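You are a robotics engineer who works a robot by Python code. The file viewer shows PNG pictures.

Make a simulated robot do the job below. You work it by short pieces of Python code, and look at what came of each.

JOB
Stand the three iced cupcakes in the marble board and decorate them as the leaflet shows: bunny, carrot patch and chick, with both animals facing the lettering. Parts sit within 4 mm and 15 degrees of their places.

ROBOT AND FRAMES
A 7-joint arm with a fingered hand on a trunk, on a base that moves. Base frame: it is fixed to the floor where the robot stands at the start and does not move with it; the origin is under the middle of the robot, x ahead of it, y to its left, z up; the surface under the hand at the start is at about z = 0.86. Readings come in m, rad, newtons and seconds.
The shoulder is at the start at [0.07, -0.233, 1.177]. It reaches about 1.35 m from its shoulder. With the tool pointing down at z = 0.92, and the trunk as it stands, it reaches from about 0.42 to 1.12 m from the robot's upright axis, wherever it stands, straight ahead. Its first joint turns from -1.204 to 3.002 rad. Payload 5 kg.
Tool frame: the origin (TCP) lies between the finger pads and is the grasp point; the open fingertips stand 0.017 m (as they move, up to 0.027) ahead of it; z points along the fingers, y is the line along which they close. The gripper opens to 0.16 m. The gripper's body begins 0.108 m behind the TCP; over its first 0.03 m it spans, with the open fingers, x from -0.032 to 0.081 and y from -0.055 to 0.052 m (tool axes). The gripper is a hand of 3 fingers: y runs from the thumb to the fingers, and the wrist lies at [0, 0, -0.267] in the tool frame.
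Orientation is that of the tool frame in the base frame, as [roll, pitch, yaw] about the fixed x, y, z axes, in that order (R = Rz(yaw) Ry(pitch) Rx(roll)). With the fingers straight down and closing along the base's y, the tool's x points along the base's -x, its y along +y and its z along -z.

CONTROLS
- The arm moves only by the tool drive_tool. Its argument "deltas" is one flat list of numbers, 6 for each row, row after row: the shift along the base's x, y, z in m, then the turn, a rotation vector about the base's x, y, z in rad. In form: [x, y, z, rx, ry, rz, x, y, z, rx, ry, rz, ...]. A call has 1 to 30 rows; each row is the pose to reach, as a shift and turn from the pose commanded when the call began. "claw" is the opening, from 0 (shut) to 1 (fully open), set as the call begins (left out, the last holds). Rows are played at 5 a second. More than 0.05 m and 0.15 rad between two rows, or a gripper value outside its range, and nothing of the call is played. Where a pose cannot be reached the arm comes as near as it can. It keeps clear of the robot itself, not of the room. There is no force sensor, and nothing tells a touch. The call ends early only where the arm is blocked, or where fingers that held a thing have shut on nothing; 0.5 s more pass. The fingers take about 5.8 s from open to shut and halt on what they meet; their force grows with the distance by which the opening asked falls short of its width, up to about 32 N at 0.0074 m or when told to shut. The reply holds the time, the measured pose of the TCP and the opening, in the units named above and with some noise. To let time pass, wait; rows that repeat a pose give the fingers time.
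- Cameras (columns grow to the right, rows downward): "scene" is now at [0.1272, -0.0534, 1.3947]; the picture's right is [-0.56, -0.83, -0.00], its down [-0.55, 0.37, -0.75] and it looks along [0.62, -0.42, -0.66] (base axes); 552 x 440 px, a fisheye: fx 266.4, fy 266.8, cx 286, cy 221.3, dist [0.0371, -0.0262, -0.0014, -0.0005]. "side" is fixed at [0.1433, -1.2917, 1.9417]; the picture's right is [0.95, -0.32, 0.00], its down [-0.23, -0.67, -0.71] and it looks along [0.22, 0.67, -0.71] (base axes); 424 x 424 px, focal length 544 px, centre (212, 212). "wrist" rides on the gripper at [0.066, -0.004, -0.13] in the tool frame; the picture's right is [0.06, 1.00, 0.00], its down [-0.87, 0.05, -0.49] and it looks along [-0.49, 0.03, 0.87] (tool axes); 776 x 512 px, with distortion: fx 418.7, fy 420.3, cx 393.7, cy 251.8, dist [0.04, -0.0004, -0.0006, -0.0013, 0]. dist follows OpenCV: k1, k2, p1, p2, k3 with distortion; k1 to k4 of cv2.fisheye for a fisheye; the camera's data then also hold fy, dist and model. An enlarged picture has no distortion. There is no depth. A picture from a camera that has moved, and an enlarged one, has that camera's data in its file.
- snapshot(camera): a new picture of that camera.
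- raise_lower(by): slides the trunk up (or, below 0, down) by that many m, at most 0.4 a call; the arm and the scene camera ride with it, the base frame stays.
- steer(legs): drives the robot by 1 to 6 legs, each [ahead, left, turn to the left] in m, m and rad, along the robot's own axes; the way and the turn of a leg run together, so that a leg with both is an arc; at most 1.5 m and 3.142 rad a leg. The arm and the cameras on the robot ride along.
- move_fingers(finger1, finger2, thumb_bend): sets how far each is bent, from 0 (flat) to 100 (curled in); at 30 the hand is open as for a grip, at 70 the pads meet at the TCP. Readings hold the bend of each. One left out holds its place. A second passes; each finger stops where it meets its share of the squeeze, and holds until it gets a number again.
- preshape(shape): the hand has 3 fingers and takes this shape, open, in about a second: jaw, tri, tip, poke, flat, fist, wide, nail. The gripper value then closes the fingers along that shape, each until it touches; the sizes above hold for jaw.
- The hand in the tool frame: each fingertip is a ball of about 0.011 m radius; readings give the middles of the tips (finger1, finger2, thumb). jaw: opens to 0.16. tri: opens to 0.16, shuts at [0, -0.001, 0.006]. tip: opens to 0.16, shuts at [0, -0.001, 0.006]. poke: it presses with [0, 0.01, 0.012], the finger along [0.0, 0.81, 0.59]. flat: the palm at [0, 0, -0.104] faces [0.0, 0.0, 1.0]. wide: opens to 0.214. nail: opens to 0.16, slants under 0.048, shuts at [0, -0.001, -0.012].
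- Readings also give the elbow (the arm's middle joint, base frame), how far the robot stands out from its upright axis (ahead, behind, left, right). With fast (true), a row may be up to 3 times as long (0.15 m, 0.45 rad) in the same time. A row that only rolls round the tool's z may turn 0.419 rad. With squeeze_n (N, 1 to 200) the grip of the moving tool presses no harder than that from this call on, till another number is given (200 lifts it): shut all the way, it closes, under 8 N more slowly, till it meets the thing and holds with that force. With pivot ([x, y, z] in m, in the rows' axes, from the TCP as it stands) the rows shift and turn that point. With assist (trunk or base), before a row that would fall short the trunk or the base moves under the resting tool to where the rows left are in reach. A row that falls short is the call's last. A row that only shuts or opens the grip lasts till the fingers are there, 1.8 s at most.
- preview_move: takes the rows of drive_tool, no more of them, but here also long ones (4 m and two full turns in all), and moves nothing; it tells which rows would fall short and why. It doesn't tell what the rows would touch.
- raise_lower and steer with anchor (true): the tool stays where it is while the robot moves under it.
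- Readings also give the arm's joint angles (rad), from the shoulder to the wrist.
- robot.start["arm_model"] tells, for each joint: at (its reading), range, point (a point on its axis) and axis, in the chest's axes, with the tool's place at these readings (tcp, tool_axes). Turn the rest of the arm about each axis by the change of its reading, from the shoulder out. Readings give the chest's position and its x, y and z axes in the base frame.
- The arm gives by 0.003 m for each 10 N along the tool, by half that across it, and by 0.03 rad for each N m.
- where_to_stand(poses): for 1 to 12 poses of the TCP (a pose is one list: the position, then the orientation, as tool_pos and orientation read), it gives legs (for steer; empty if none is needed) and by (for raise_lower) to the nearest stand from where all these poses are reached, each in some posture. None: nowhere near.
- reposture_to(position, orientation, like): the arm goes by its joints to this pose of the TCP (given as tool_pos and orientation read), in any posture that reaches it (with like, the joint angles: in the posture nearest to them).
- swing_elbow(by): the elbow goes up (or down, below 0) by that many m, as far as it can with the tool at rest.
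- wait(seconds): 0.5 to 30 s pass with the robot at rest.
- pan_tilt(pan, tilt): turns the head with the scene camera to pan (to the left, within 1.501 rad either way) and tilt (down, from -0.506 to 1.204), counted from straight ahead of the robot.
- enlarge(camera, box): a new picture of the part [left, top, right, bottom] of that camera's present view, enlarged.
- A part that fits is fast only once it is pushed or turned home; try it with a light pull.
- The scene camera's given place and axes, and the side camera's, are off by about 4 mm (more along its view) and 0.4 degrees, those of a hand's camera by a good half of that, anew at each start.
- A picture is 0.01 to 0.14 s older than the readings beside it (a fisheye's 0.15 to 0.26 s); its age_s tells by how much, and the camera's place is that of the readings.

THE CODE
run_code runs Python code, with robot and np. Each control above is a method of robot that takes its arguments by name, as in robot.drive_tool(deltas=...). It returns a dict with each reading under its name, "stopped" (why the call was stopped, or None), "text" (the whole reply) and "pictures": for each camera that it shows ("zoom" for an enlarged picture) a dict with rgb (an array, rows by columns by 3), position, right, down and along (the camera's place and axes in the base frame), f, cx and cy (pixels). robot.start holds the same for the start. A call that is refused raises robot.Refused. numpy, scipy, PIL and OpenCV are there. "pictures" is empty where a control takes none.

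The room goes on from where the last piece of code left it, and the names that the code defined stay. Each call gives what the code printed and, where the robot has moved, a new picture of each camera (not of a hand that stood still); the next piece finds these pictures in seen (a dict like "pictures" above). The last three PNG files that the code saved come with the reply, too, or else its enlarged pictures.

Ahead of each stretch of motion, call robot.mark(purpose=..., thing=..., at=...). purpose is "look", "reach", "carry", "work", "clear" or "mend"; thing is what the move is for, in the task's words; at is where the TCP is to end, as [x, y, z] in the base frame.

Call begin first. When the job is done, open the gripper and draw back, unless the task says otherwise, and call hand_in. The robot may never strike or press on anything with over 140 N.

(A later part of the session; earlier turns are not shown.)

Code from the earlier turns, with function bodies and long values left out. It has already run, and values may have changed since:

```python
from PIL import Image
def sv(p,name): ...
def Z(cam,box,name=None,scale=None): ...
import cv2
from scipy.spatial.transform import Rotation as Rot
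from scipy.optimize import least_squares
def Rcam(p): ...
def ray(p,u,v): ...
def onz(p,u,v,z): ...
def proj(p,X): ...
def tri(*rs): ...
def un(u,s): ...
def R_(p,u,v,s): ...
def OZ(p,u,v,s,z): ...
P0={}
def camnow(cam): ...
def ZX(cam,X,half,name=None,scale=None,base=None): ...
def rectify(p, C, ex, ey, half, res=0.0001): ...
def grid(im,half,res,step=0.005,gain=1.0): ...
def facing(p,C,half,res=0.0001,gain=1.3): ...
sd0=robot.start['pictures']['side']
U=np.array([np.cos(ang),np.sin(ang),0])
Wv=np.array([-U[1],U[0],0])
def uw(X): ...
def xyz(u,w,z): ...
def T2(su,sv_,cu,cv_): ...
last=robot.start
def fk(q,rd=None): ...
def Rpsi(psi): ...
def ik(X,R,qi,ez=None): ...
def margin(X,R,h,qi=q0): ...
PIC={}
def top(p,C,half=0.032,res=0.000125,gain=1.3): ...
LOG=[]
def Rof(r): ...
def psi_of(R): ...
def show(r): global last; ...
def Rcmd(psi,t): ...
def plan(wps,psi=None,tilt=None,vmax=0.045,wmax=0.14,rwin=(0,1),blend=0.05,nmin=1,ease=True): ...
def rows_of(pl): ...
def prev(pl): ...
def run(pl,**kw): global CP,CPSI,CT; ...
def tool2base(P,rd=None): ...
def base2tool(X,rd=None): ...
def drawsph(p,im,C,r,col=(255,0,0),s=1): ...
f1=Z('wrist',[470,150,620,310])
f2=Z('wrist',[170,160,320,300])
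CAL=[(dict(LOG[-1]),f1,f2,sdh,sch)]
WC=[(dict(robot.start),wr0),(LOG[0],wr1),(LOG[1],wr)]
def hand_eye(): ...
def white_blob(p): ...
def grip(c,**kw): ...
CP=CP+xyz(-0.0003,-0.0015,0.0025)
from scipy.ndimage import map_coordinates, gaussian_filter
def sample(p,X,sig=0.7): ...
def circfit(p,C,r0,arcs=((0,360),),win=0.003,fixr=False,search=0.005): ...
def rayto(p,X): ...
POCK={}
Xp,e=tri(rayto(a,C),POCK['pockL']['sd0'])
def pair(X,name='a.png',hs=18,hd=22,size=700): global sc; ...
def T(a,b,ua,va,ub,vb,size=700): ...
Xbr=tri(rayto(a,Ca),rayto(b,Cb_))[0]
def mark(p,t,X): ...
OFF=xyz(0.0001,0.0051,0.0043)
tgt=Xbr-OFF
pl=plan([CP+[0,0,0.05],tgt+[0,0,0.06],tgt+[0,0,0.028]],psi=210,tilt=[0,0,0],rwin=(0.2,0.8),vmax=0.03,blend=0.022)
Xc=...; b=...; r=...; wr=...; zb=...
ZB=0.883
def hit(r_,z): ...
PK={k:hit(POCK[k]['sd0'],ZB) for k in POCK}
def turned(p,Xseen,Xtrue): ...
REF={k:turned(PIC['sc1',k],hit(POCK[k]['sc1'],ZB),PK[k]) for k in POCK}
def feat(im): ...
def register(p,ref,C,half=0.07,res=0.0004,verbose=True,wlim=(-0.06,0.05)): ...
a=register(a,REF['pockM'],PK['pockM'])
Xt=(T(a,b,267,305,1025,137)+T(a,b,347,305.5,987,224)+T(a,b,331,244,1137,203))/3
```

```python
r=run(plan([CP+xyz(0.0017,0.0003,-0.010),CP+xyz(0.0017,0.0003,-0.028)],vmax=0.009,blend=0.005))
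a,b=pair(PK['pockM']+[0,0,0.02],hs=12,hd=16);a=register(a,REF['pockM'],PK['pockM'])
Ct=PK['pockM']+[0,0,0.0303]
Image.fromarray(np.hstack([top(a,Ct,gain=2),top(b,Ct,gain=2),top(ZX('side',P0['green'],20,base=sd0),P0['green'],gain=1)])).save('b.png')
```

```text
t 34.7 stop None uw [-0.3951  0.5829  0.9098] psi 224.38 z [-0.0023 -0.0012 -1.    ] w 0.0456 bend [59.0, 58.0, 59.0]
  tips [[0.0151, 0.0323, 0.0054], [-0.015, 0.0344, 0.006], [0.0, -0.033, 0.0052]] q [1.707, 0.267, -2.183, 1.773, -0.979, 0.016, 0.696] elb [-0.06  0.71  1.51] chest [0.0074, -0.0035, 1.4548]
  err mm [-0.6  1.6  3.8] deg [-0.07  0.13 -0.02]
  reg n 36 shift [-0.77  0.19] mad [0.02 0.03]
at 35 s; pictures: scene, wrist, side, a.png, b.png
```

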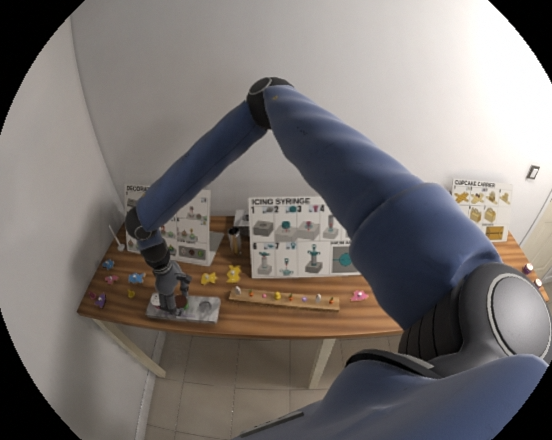

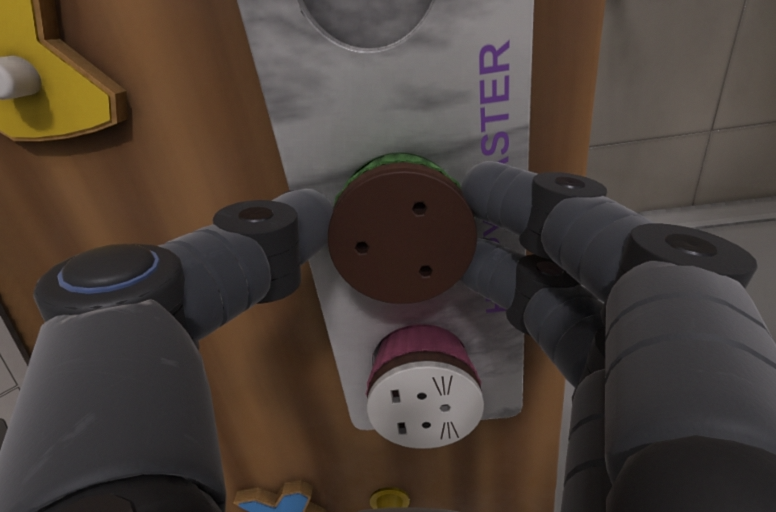

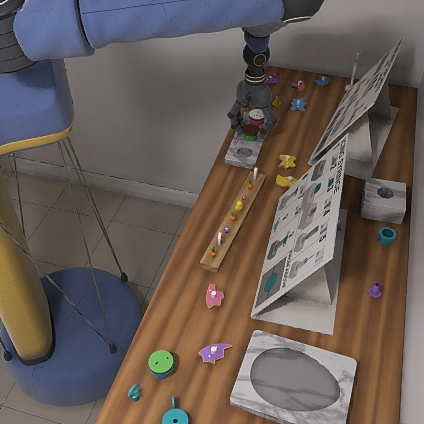

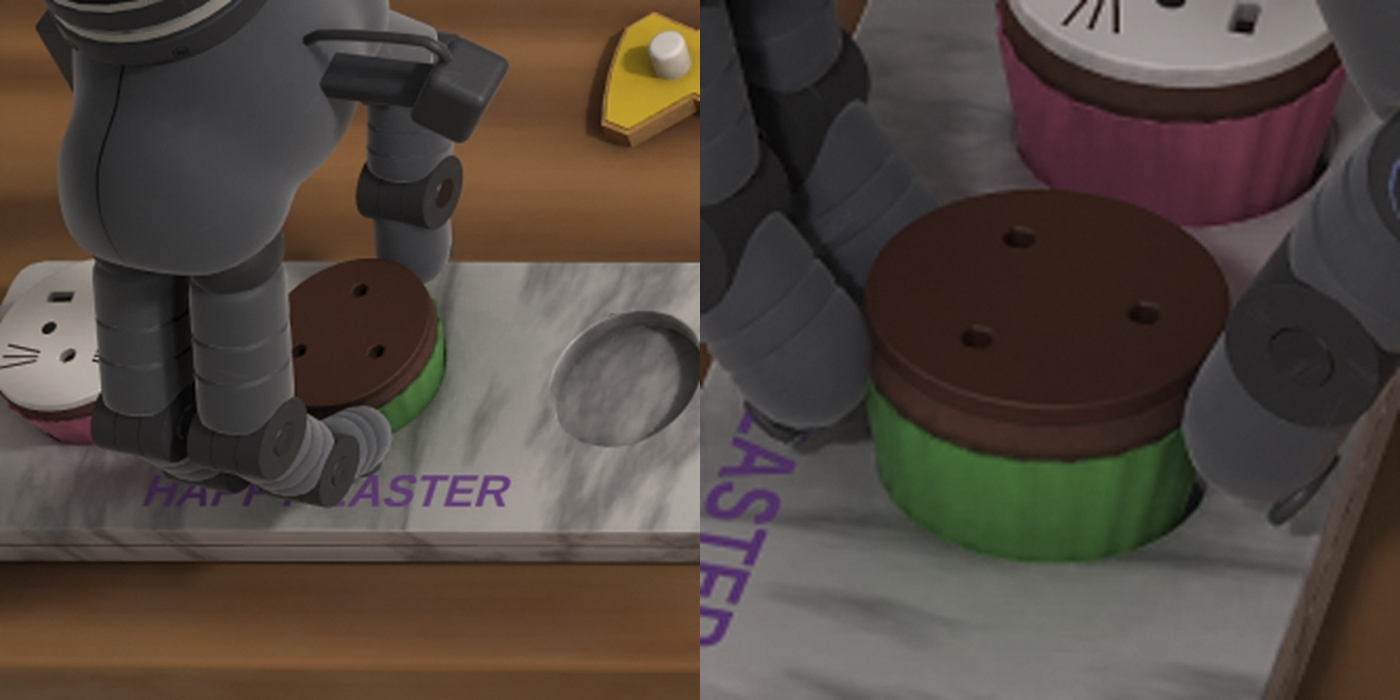

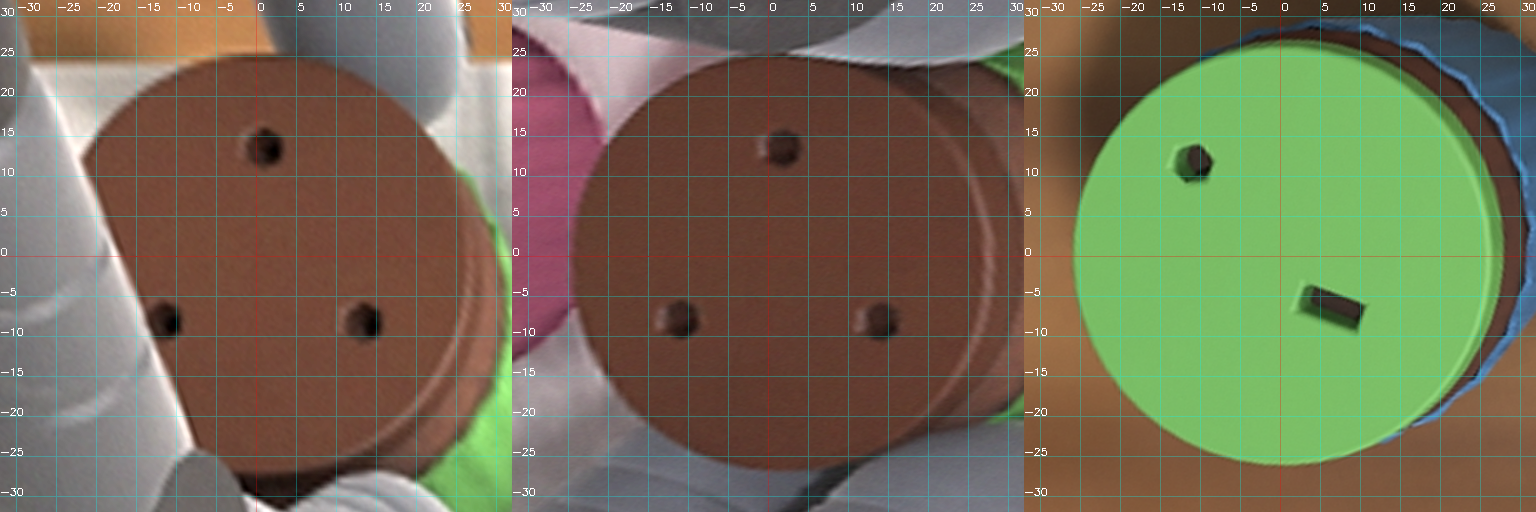

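```python
tgt=xyz(0.4437,0.5852,0.898)-0.002*Rpsi(335)[:,1]+xyz(-0.002,-0.002,0)
pl=plan([CP+[0,0,0.085],xyz(0.05,0.63,1.0),tgt+[0,0,0.09],tgt+[0,0,0.03]],psi=335,rwin=(0.06,0.9),blend=0.045,vmax=0.049);prev(pl)
mark('clear','carrot patch cupcake',CP+[0,0,0.04])
r=grip(0.43)
mark('reach','chick cupcake',tgt)
r=run(pl)
wr=camnow('wrist');WC.append((LOG[-1],wr))
Xc=tool2base([-0.002,0.0035,0.030])[0]
zb=ZX('wrist',Xc,100,base=wr);PIC['w9','green']=zb
Image.fromarray(np.hstack([top(zb,Xc,gain=1.2),zb['rgb'][:512]])).save('b.png')
```

```text
23 rows; every row is in reach
fingertips at the last pose, as now bent (base frame): [[0.229, -0.729, 0.923], [0.201, -0.718, 0.923], [0.243, -0.663, 0.924]]
t 35.9 stop None uw [-0.3938  0.5821  0.9068] psi 224.38 z [-0.0026 -0.0031 -1.    ] w 0.0678 bend [53.0, 53.0, 53.0]
  tips [[0.0152, 0.0441, 0.0061], [-0.0152, 0.0448, 0.0056], [-0.0004, -0.0465, 0.0045]] q [1.705, 0.267, -2.185, 1.773, -0.977, 0.016, 0.696] elb [-0.06  0.71  1.51] chest [0.0077, -0.0035, 1.4549]
  err mm [0.6 0.9 0.8] deg [-0.18  0.15 -0.02]
t 42.2 stop None uw [0.4406 0.5826 0.9284] psi 335.02 z [ 0.0009 -0.0019 -1.    ] w 0.0684 bend [53.0, 53.0, 53.0]
  tips [[0.0152, 0.0441, 0.0061], [-0.015, 0.0443, 0.0058], [-0.0004, -0.0465, 0.0045]] q [1.511, 2.053, -1.967, 2.204, -1.187, -0.241, -2.606] elb [0.71 0.3  1.46] chest [-0.0003, -0.0089, 1.4559]
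  err mm [ 0.8 -0.2  0.4] deg [-0.11 -0.05  0.02]
at 42 s; pictures: scene, wrist, side, b.png
```

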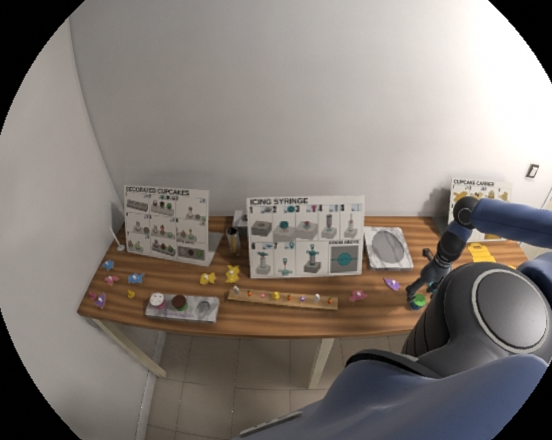

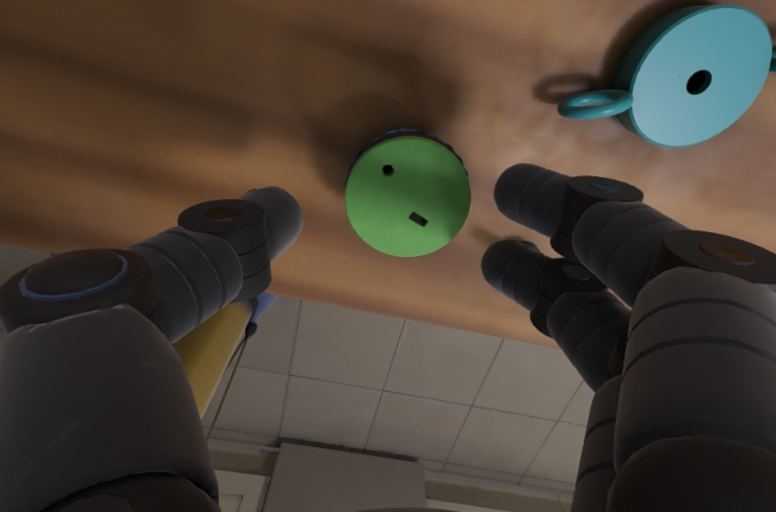

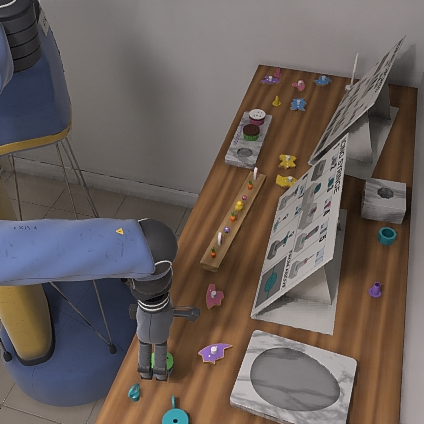

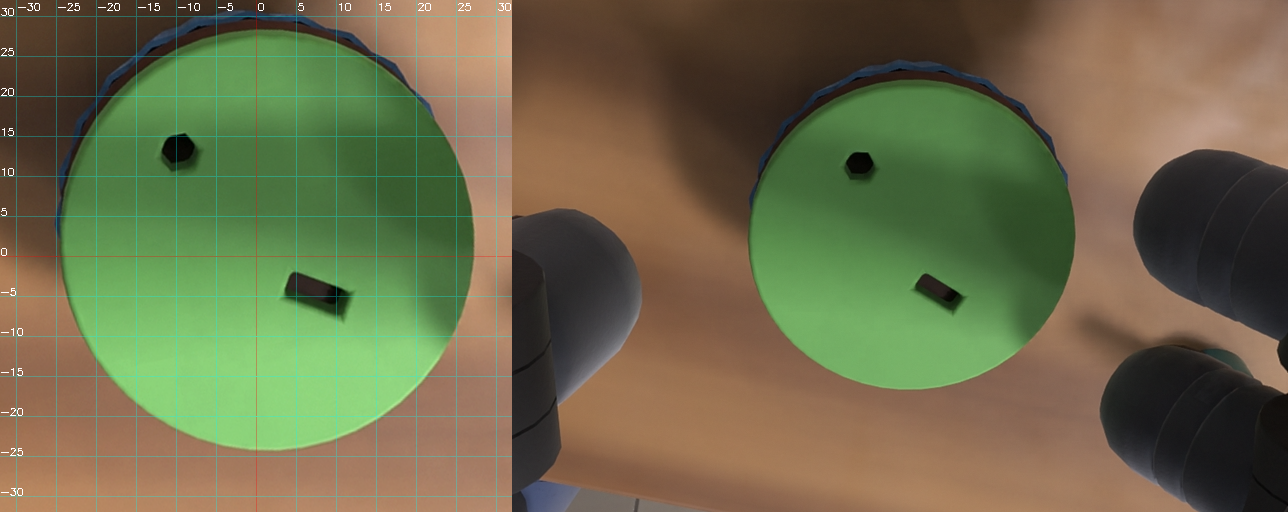

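```python
r=run(plan([CP+xyz(0.0012,0.0016,-0.030)],vmax=0.012))
r=grip(0,squeeze_n=9)
wr=camnow('wrist');WC.append((LOG[-1],wr))
Xc=tool2base([-0.002,0.0035,0.0])[0]
zb=ZX('wrist',Xc,100,base=wr);PIC['w10','green']=zb
Image.fromarray(np.hstack([top(zb,Xc,gain=1.2),zb['rgb'][:512]])).save('c.png')
if 0.040<r['grip_width']<0.048:
    OFFT=xyz(-0.0005,0.0062,0.005)
    seat=PK['pockR']+[0,0,0.030]-OFFT-0.002*Rpsi(175)[:,1]
    mark('carry','chick cupcake',seat)
    pl=plan([CP+[0,0,0.105],xyz(0.05,0.62,1.01),seat+[0,0,0.095],seat+[0,0,0.025]],psi=175,rwin=(0.04,0.93),vmax=0.049,wmax=0.148,blend=0.045);prev(pl)
    r=run(pl)
    wr=camnow('wrist');WC.append((LOG[-1],wr))
    Xc=tool2base([-0.002,0.0035,0])[0]
    zb=Z('wrist',[250,90,560,320]);PIC['w11','green']=zb
    a,b=pair(PK['pockR']+[0,0,0.025],hs=12,hd=18);a=register(a,REF['pockR'],PK['pockR'])
    Ct=PK['pockR']+[0,0,0.055]
    Image.fromarray(np.hstack([top(zb,Xc,gain=1.3),top(a,Ct,gain=1.5),top(b,Ct,gain=1.5)])).save('b.png')
```

```text
t 43.6 stop None uw [0.4413 0.5836 0.8971] psi 335.02 z [ 0.0013 -0.0038 -1.    ] w 0.0684 bend [53.0, 53.0, 53.0]
  tips [[0.0152, 0.0441, 0.0061], [-0.015, 0.0443, 0.0058], [-0.0004, -0.0465, 0.0045]] q [1.524, 2.025, -2.054, 2.161, -1.114, -0.271, -2.635] elb [0.7  0.31 1.45] chest [-0.0005, -0.0084, 1.4585]
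  err mm [ 0.3 -0.9 -0.9] deg [-0.22 -0.07  0.02]
t 45.3 stop None uw [0.4413 0.5836 0.897 ] psi 335.02 z [ 0.0009 -0.0019 -1.    ] w 0.0446 bend [60.0, 58.0, 59.0]
  tips [[0.0149, 0.0312, 0.0057], [-0.0143, 0.034, 0.0062], [0.0005, -0.0334, 0.0057]] q [1.524, 2.025, -2.054, 2.161, -1.112, -0.271, -2.635] elb [0.7  0.31 1.45] chest [-0.0005, -0.0085, 1.4585]
  err mm [ 0.4 -0.8 -1. ] deg [-0.11 -0.05  0.02]
25 rows; every row is in reach
fingertips at the last pose, as now bent (base frame): [[0.64, -0.045, 0.928], [0.67, -0.044, 0.928], [0.649, -0.111, 0.929]]
t 51.5 stop None uw [-0.3086  0.5791  0.9349] psi 175.15 z [-0.0032  0.0004 -1.    ] w 0.0446 bend [60.0, 59.0, 59.0]
  tips [[0.0149, 0.0312, 0.0057], [-0.0143, 0.034, 0.0062], [0.0005, -0.0334, 0.0057]] q [1.593, 0.487, -1.958, 1.946, -1.21, -0.122, 1.518] elb [0.05 0.74 1.45] chest [0.0061, -0.0045, 1.4533]
  err mm [-0.3 -0.8  1.9] deg [0.03 0.19 0.15]
  reg n 88 shift [-1.31  2.39] mad [0.06 0.07]
at 52 s; pictures: scene, wrist, side, c.png, a.png, b.png
```

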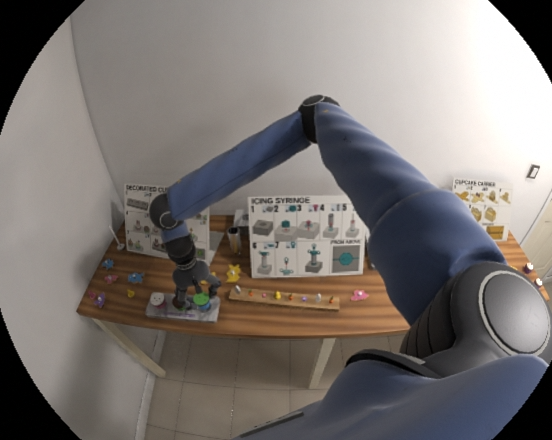

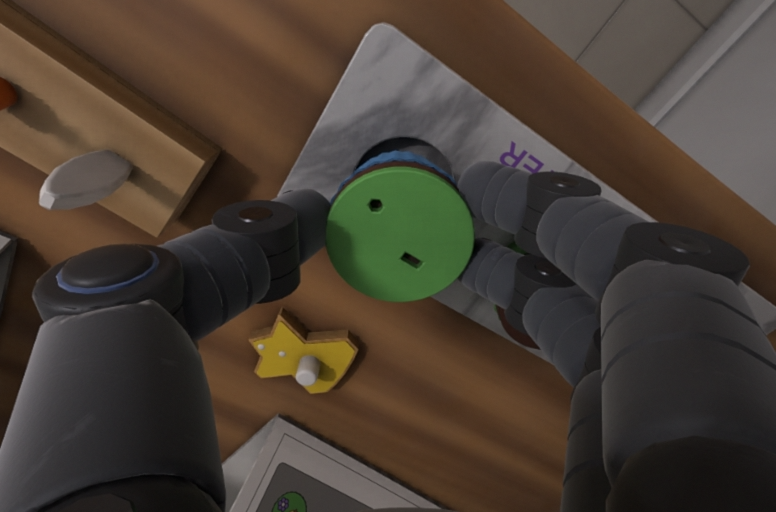

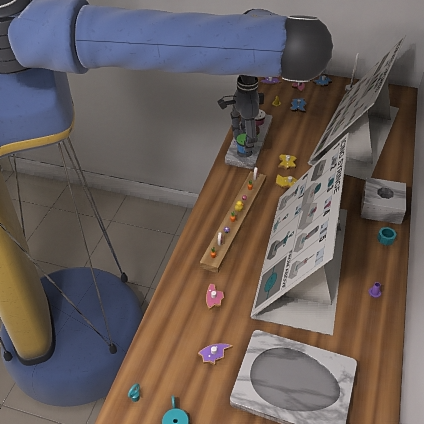

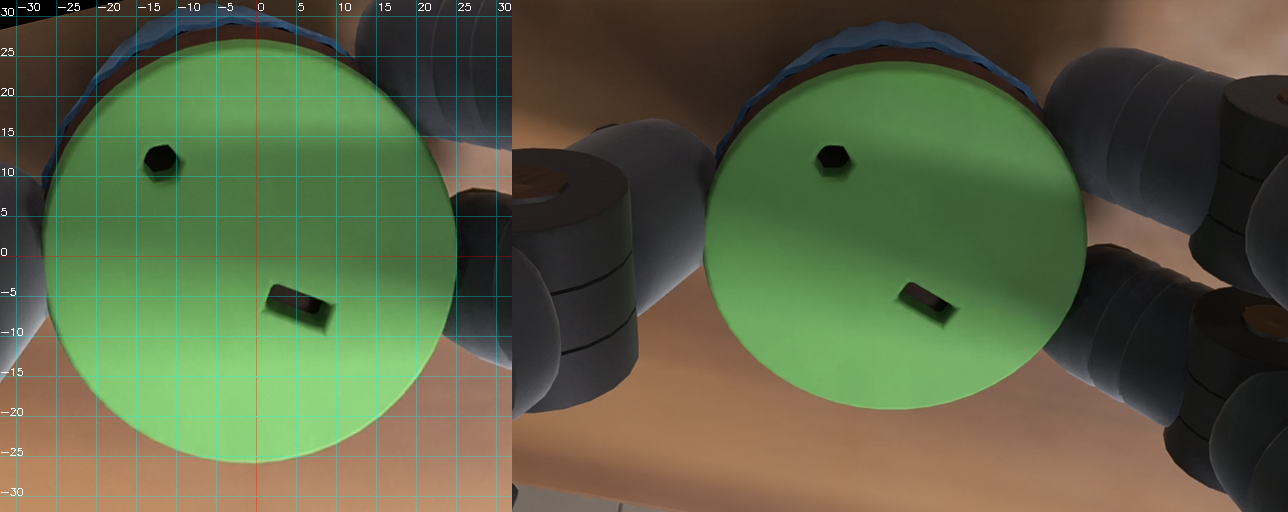

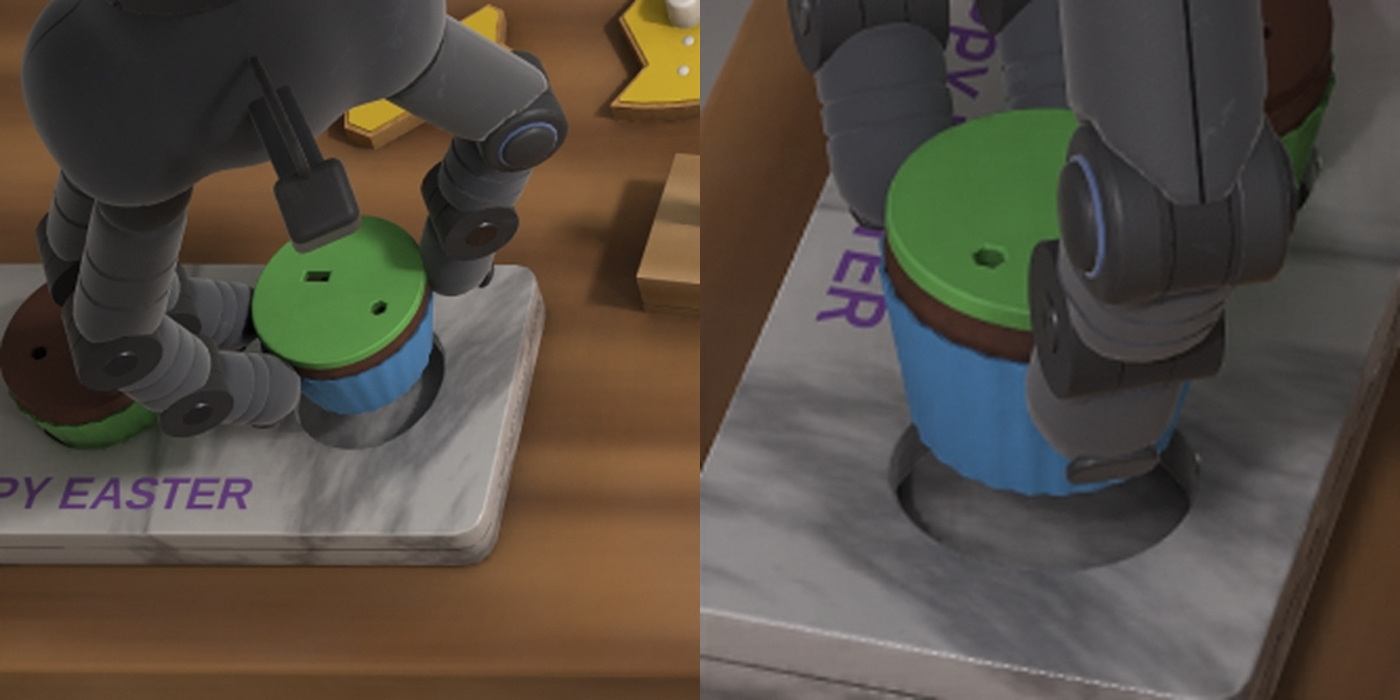

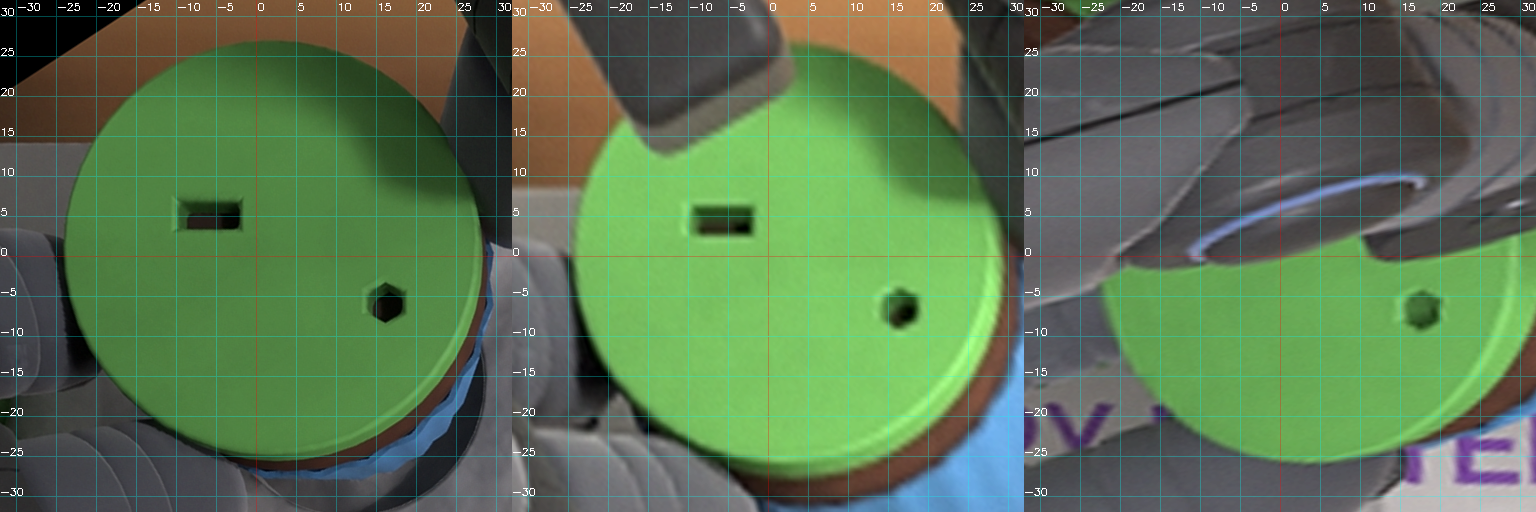

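```python
r=run(plan([CP+xyz(-0.0021,-0.0005,-0.010),CP+xyz(-0.0021,-0.0005,-0.0255)],vmax=0.009,blend=0.005))
wr=camnow('wrist');WC.append((LOG[-1],wr))
a,b=pair(PK['pockR']+[0,0,0.02],hs=12,hd=16);a=register(a,REF['pockR'],PK['pockR'])
Ct=PK['pockR']+[0,0,0.030]
Image.fromarray(np.hstack([top(a,Ct,gain=1.5),top(b,Ct,gain=1.5)])).save('b.png')
```

```text
t 52.9 stop None uw [-0.3105  0.5793  0.9089] psi 175.15 z [-0.0022 -0.0013 -1.    ] w 0.0446 bend [60.0, 59.0, 59.0]
  tips [[0.0149, 0.0312, 0.0057], [-0.0143, 0.034, 0.0062], [0.0005, -0.0334, 0.0057]] q [1.559, 0.478, -1.969, 1.916, -1.192, -0.148, 1.497] elb [0.05 0.74 1.43] chest [0.006, -0.0042, 1.4533]
  err mm [-0.1 -0.2  1.4] deg [-0.07  0.13  0.15]
  reg n 43 shift [-1.33  2.3 ] mad [0.06 0.14]
at 53 s; pictures: scene, wrist, side, a.png, b.png
```

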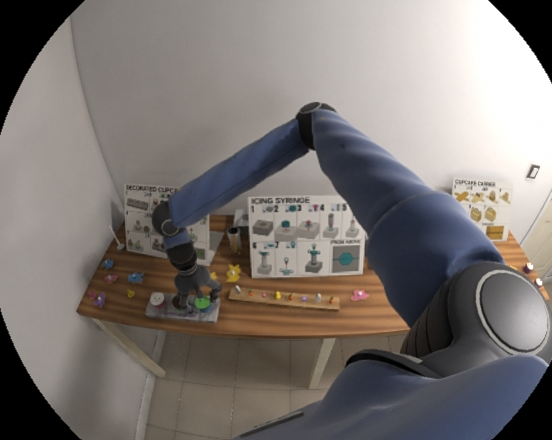

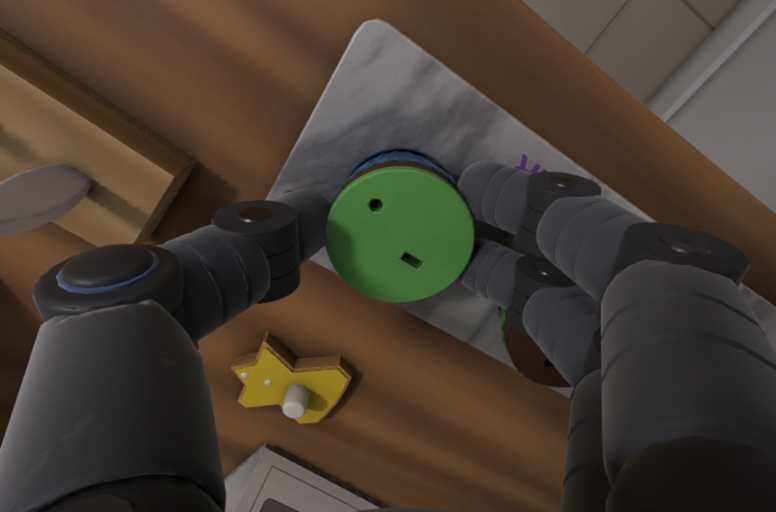

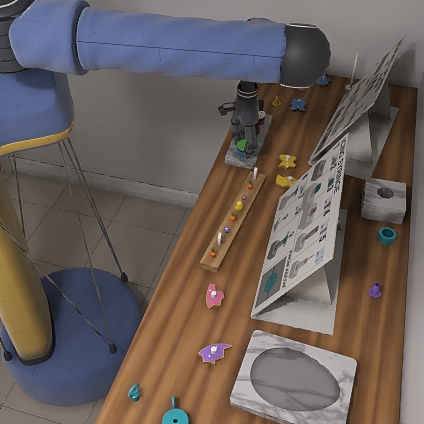

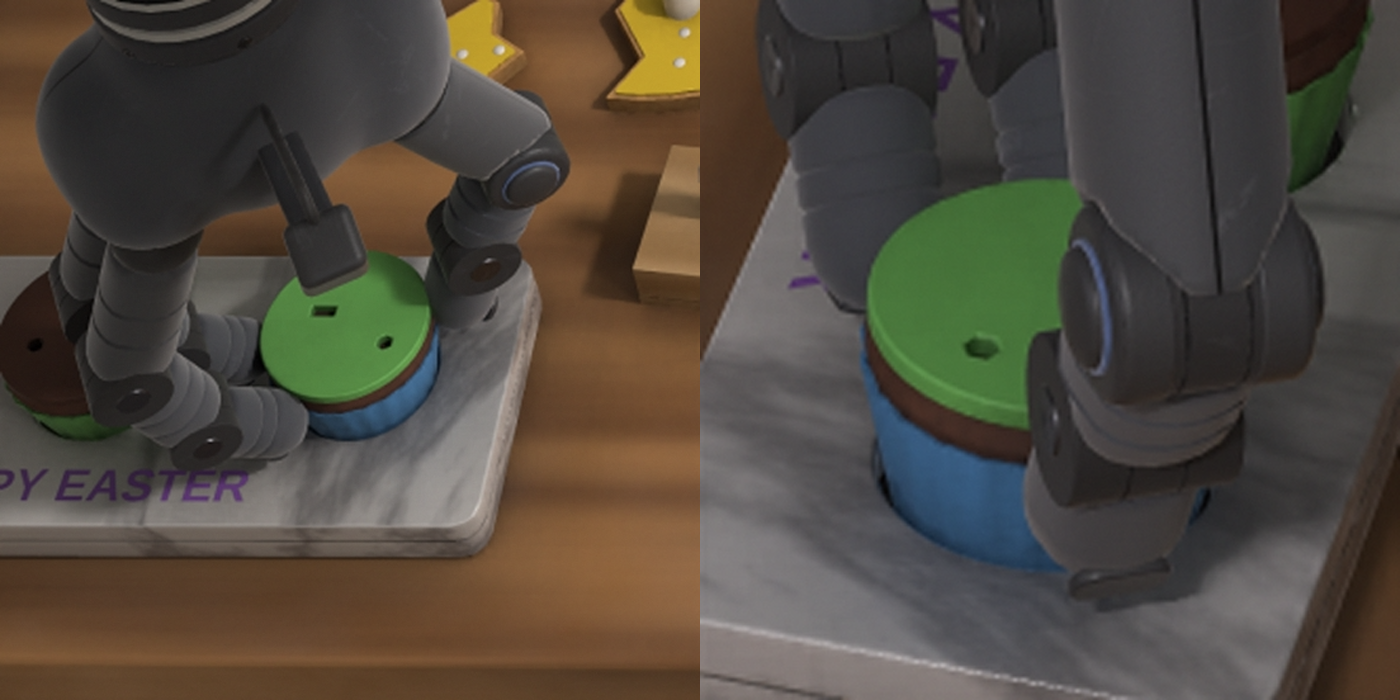

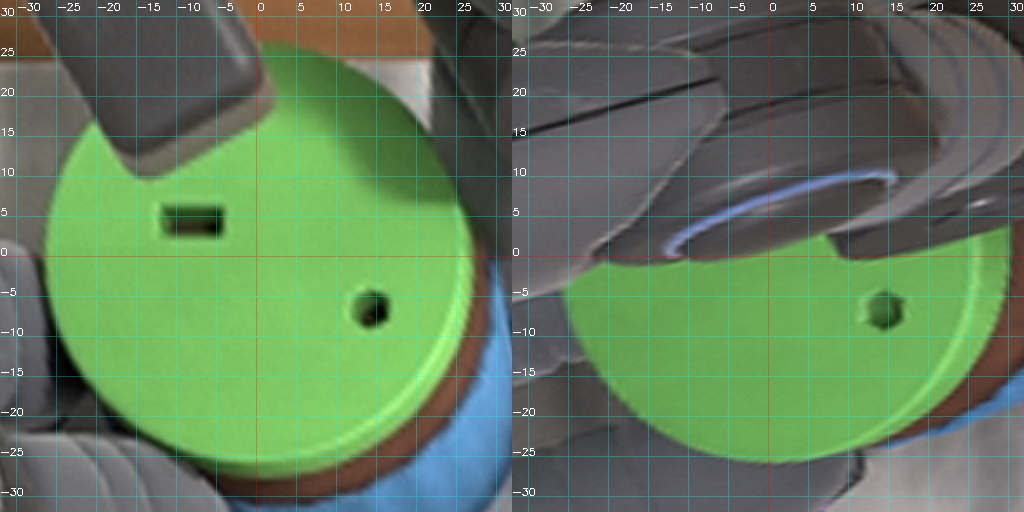

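```python
mark('clear','chick cupcake',CP+[0,0,0.04])
r=grip(0.34)
E1=P0['ear1top']-xyz(-0.001,0.005,0.004)
mark('reach','first bunny ear',E1-[0,0,0.012])
r=run(plan([CP+[0,0,0.085],E1+[0,0,0.075]],psi=200,rwin=(0.25,1),vmax=0.035,blend=0.045))
r=show(robot.preshape(shape='tip'));print(r['text'])
```

```text
t 53.9 stop None uw [-0.3104  0.5795  0.9087] psi 175.15 z [-0.0022 -0.0013 -1.    ] w 0.054 bend [57.0, 56.0, 57.0]
  tips [[0.0151, 0.0363, 0.0065], [-0.0147, 0.0378, 0.0056], [0.0, -0.0394, 0.0058]] q [1.559, 0.478, -1.969, 1.916, -1.192, -0.148, 1.497] elb [0.05 0.74 1.43] chest [0.0061, -0.0043, 1.4533]
  err mm [-0.   0.   1.2] deg [-0.07  0.13  0.15]
t 56.1 stop None uw [-0.198   0.6405  1.002 ] psi 199.86 z [-0.0008 -0.0063 -1.    ] w 0.0539 bend [56.0, 56.0, 57.0]
  tips [[0.0148, 0.0377, 0.0055], [-0.0147, 0.0378, 0.0056], [0.0, -0.0394, 0.0058]] q [1.709, 0.726, -1.981, 2.077, -1.244, -0.061, 0.974] elb [0.19 0.75 1.5 ] chest [0.0054, -0.0058, 1.4578]
  err mm [-0.6  0.6  2.2] deg [-0.36  0.05 -0.14]
t 57.0 stop None uw [-0.1983  0.6404  1.0019] psi 199.86 z [ 0.002  -0.0058 -1.    ] w 0.1601 bend [30.0, 30.0, 31.0]
  tips [[0.0149, 0.0893, 0.0071], [-0.0144, 0.0888, 0.0075], [0.0003, -0.0914, 0.0047]] q [1.709, 0.724, -1.983, 2.075, -1.246, -0.059, 0.976] elb [0.19 0.75 1.5 ] chest [0.0057, -0.0053, 1.4578]
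t: 57.0
tool_pos: [0.6394, -0.2016, 1.0019]
orientation: [3.138, -0.005, -2.795]
grip_width: 0.1601
shape: tip
bend: [30.0, 30.0, 31.0]
fingertips: [[0.0149, 0.0893, 0.0071], [-0.0144, 0.0888, 0.0075], [0.0003, -0.0914, 0.0047]]
joint angles: [1.709, 0.724, -1.983, 2.075, -1.246, -0.059, 0.976]
elbow: [0.5125, -0.5808, 1.5037]
trunk travel left (down, up): [-0.847, 0.093]
robot x, y, heading: [0.0019, 0.0017, -0.003]
stands out: [0.708, 0.28, 0.28, 0.678]
chest position: [0.0057, -0.0053, 1.4578]
chest axes: [[1.0, 0.0, -0.0044], [0.0, 1.0, 0.004], [0.0044, -0.004, 1.0]]
head pan, tilt: [-0.6, 0.716]
at 57 s; pictures: scene, wrist, side
```

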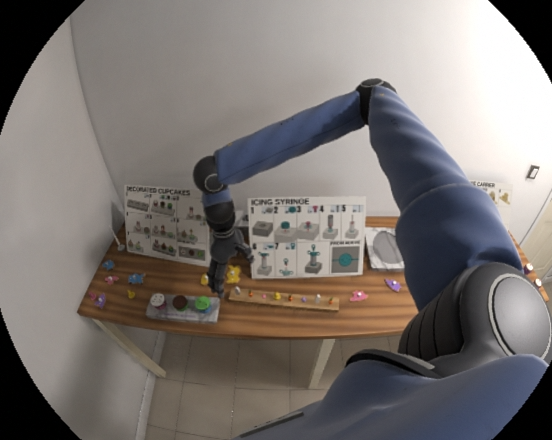

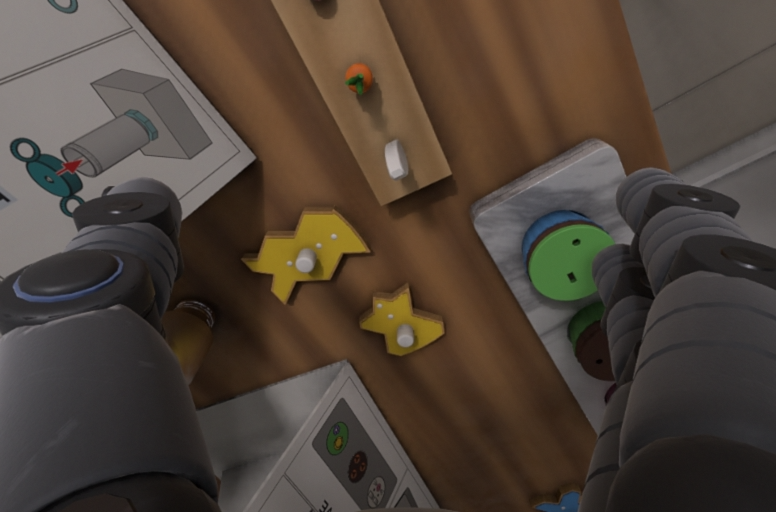

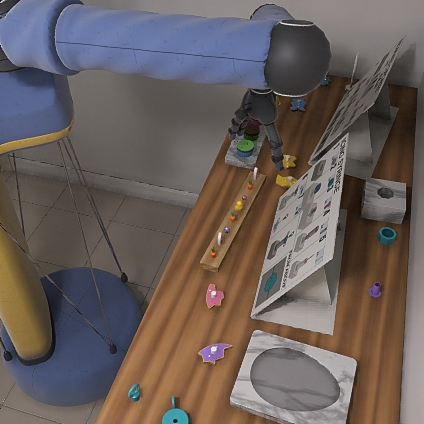

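```python
wr=seen['wrist'];WC.append((LOG[-1],wr))
PIC['w12','ear1']=Z('wrist',[320,50,460,200],'c.png')
r=run(plan([E1+[0,0,0.022]],vmax=0.004),claw=0.11)
wr=camnow('wrist');WC.append((LOG[-1],wr))
zb=Z('wrist',[280,130,530,310],'b.png',1.5);PIC['w13','ear1']=zb
a,b=pair(E1+[0,0,0.02],hs=14,hd=22)
```

```text
t 63.1 stop None uw [-0.1956  0.641   0.9483] psi 199.86 z [ 0.002  -0.0058 -1.    ] w 0.0172 bend [66.0, 66.0, 66.0]
  tips [[0.0154, 0.0198, 0.0069], [-0.015, 0.0187, 0.0068], [-0.0002, -0.0209, 0.0043]] q [1.642, 0.71, -2.014, 2.033, -1.194, -0.124, 0.941] elb [0.18 0.75 1.47] chest [0.0064, -0.0069, 1.4569]
  err mm [1.9 1.1 1.5] deg [-0.33 -0.11 -0.14]
at 63 s; pictures: scene, wrist, side, c.png, b.png, a.png
```

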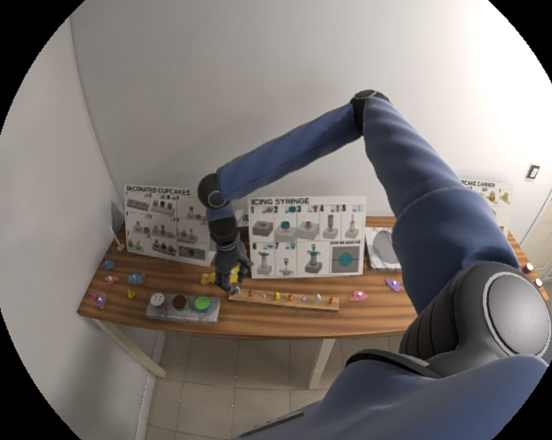

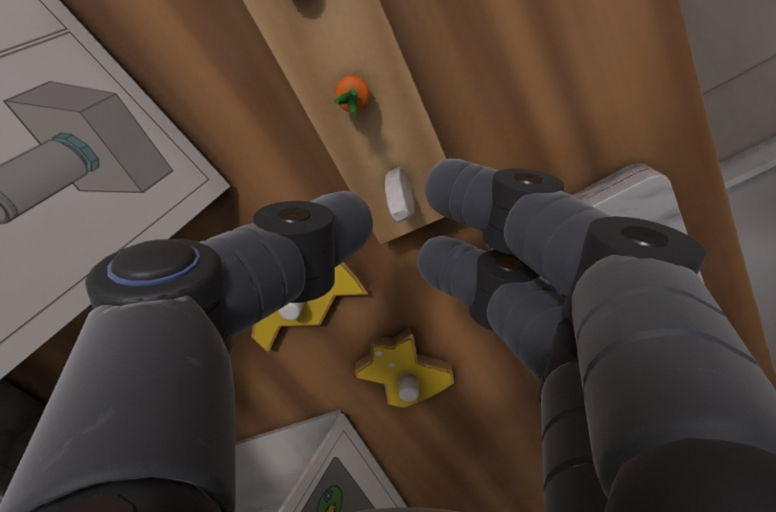

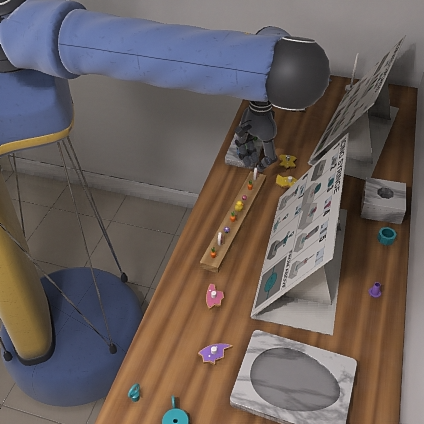

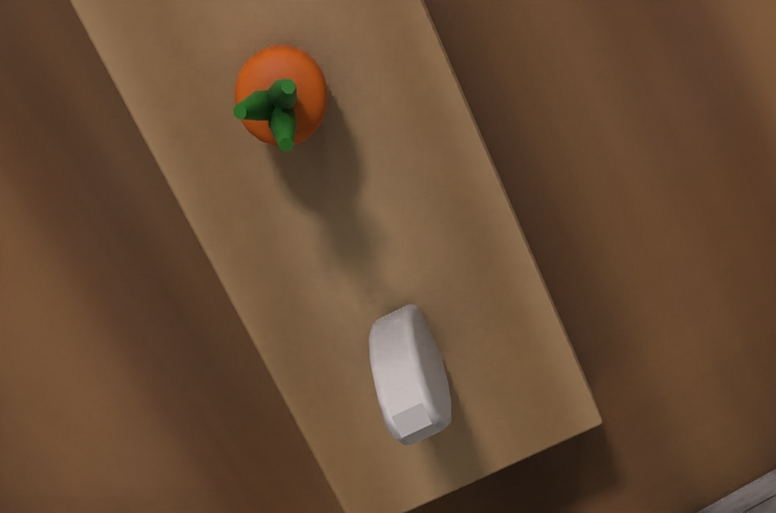

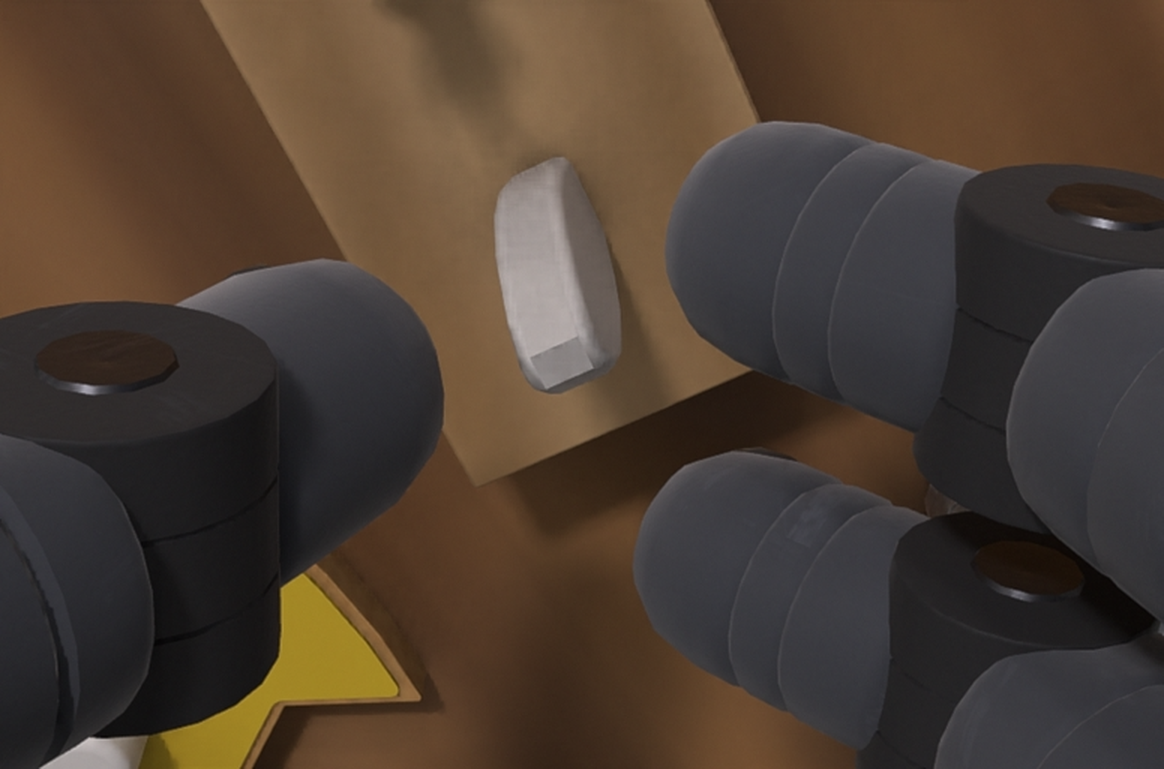

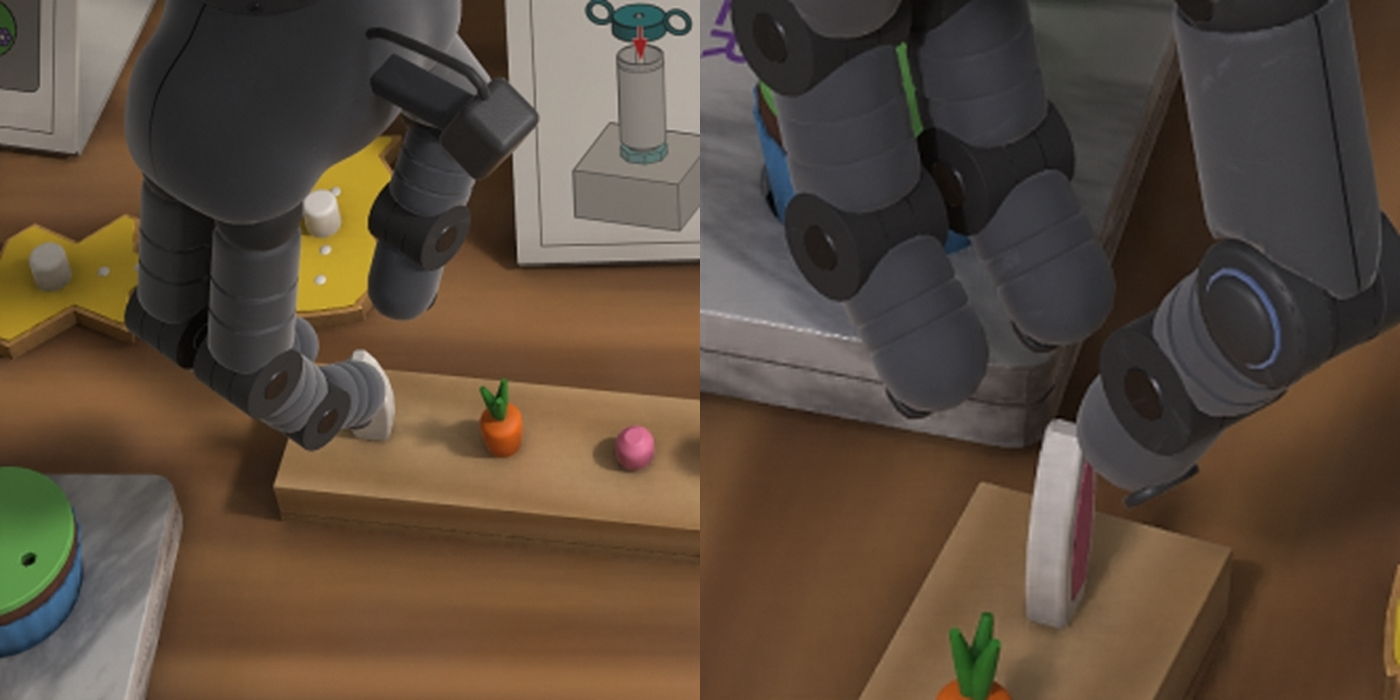

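```python
ts,Rs=hand_eye();TC=np.median(ts,0);RC=Rs.mean().as_matrix();print(TC,ts.mean(0),ts.std(0));print(RC)
TC=np.array([0.0657,-0.0044,-0.1298])
def intool(p,t=None):
    q=dict(p);q['position']=TC if t is None else t;q['right'],q['down'],q['along']=RC.T;return q
def sil_pts(p,C,r,arc,win=0.0016):
    d=C-p['position'];D=np.linalg.norm(d);d/=D;e1=p['right']-d*(d@p['right']);e1/=np.linalg.norm(e1);e2=np.cross(e1,d)
    th=np.radians(np.arange(arc[0],arc[1],3.));Dd=np.cos(th)[:,None]*e1+np.sin(th)[:,None]*e2
    rr=np.arange(-win,win,0.00004)+r
    S=sample(p,C+Dd[:,None]*rr[None,:,None]);G=np.linalg.norm(gaussian_filter(S,(0,2,0),order=(0,1,0),mode='nearest'),axis=-1)
    X=C+Dd*rr[G.argmax(1)][:,None];v=X-p['position'];return v/np.linalg.norm(v,axis=1)[:,None]
tipsA=np.array(CAL[0][0]['fingertips']);tipsB=np.array(last['fingertips'])
t0=TC+[0.002,-0.0015,0]
obs=[]
for p,tp,i in [(f1,tipsA,0),(f1,tipsA,1),(f2,tipsA,2),(zb,tipsB,0),(zb,tipsB,1),(zb,tipsB,2)]:
    arc=(-45,100) if i==2 else (85,235)
    obs.append((p,tp[i],i,sil_pts(intool(p,t0),tp[i],0.0115 if i==2 else 0.0098,arc,win=0.0025)))
def res(x):
    o=[]
    for p,C,i,V in obs: o+=list(np.linalg.norm(np.cross(C-x[:3],V),axis=1)-(x[4] if i==2 else x[3]))
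    return np.array(o)
s=least_squares(res,[*t0,0.0098,0.0115],loss='cauchy',f_scale=0.0003);print(s.x,s.x[:3]-TC,np.median(np.abs(s.fun)))
TCc=s.x[:3];RF,RT=s.x[3:]
for p,C,i,V in obs:
    rr=RT if i==2 else RF
    s2=least_squares(lambda x:np.linalg.norm(np.cross(np.r_[x[:2],C[2]]-TCc,V),axis=1)-rr,C[:2],loss='cauchy',f_scale=0.0002);print(i,C,s2.x,np.median(np.abs(s2.fun)))
out=[]
for p,tp in ((f1,tipsA),(zb,tipsB)):
    im=p['rgb'].copy()
    for i,t in enumerate(tp): drawsph(intool(p,TCc),im,t,RT if i==2 else RF)
    out.append(im)
Image.fromarray(np.hstack(out)).save('a.png')
```

```text
[ 0.066  -0.0042 -0.1295] [ 0.0661 -0.0042 -0.1295] [0.001  0.0008 0.0008]
[[ 0.0621 -0.8694 -0.4902]
 [ 0.9981  0.0544  0.03  ]
 [ 0.0005 -0.4911  0.8711]]
[ 0.0676 -0.0055 -0.1337  0.0101  0.0121] [ 0.0019 -0.0011 -0.0039] 0.00021069710877264294
0 [0.0148 0.0498 0.0063] [0.0148 0.0498] 0.00029416225545338907
1 [-0.0146  0.0496  0.0059] [-0.015   0.0498] 0.00016016678462750684
2 [ 0.0002 -0.0523  0.0054] [ 0.     -0.0522] 6.534374158115829e-05
0 [0.0154 0.0198 0.0069] [0.0154 0.0189] 0.0001078883119435374
1 [-0.015   0.0187  0.0068] [-0.0149  0.0188] 9.479630398409513e-05
2 [-0.0002 -0.0209  0.0043] [ 0.0005 -0.0212] 0.00014419871072004174
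at 63 s; pictures: a.png
```

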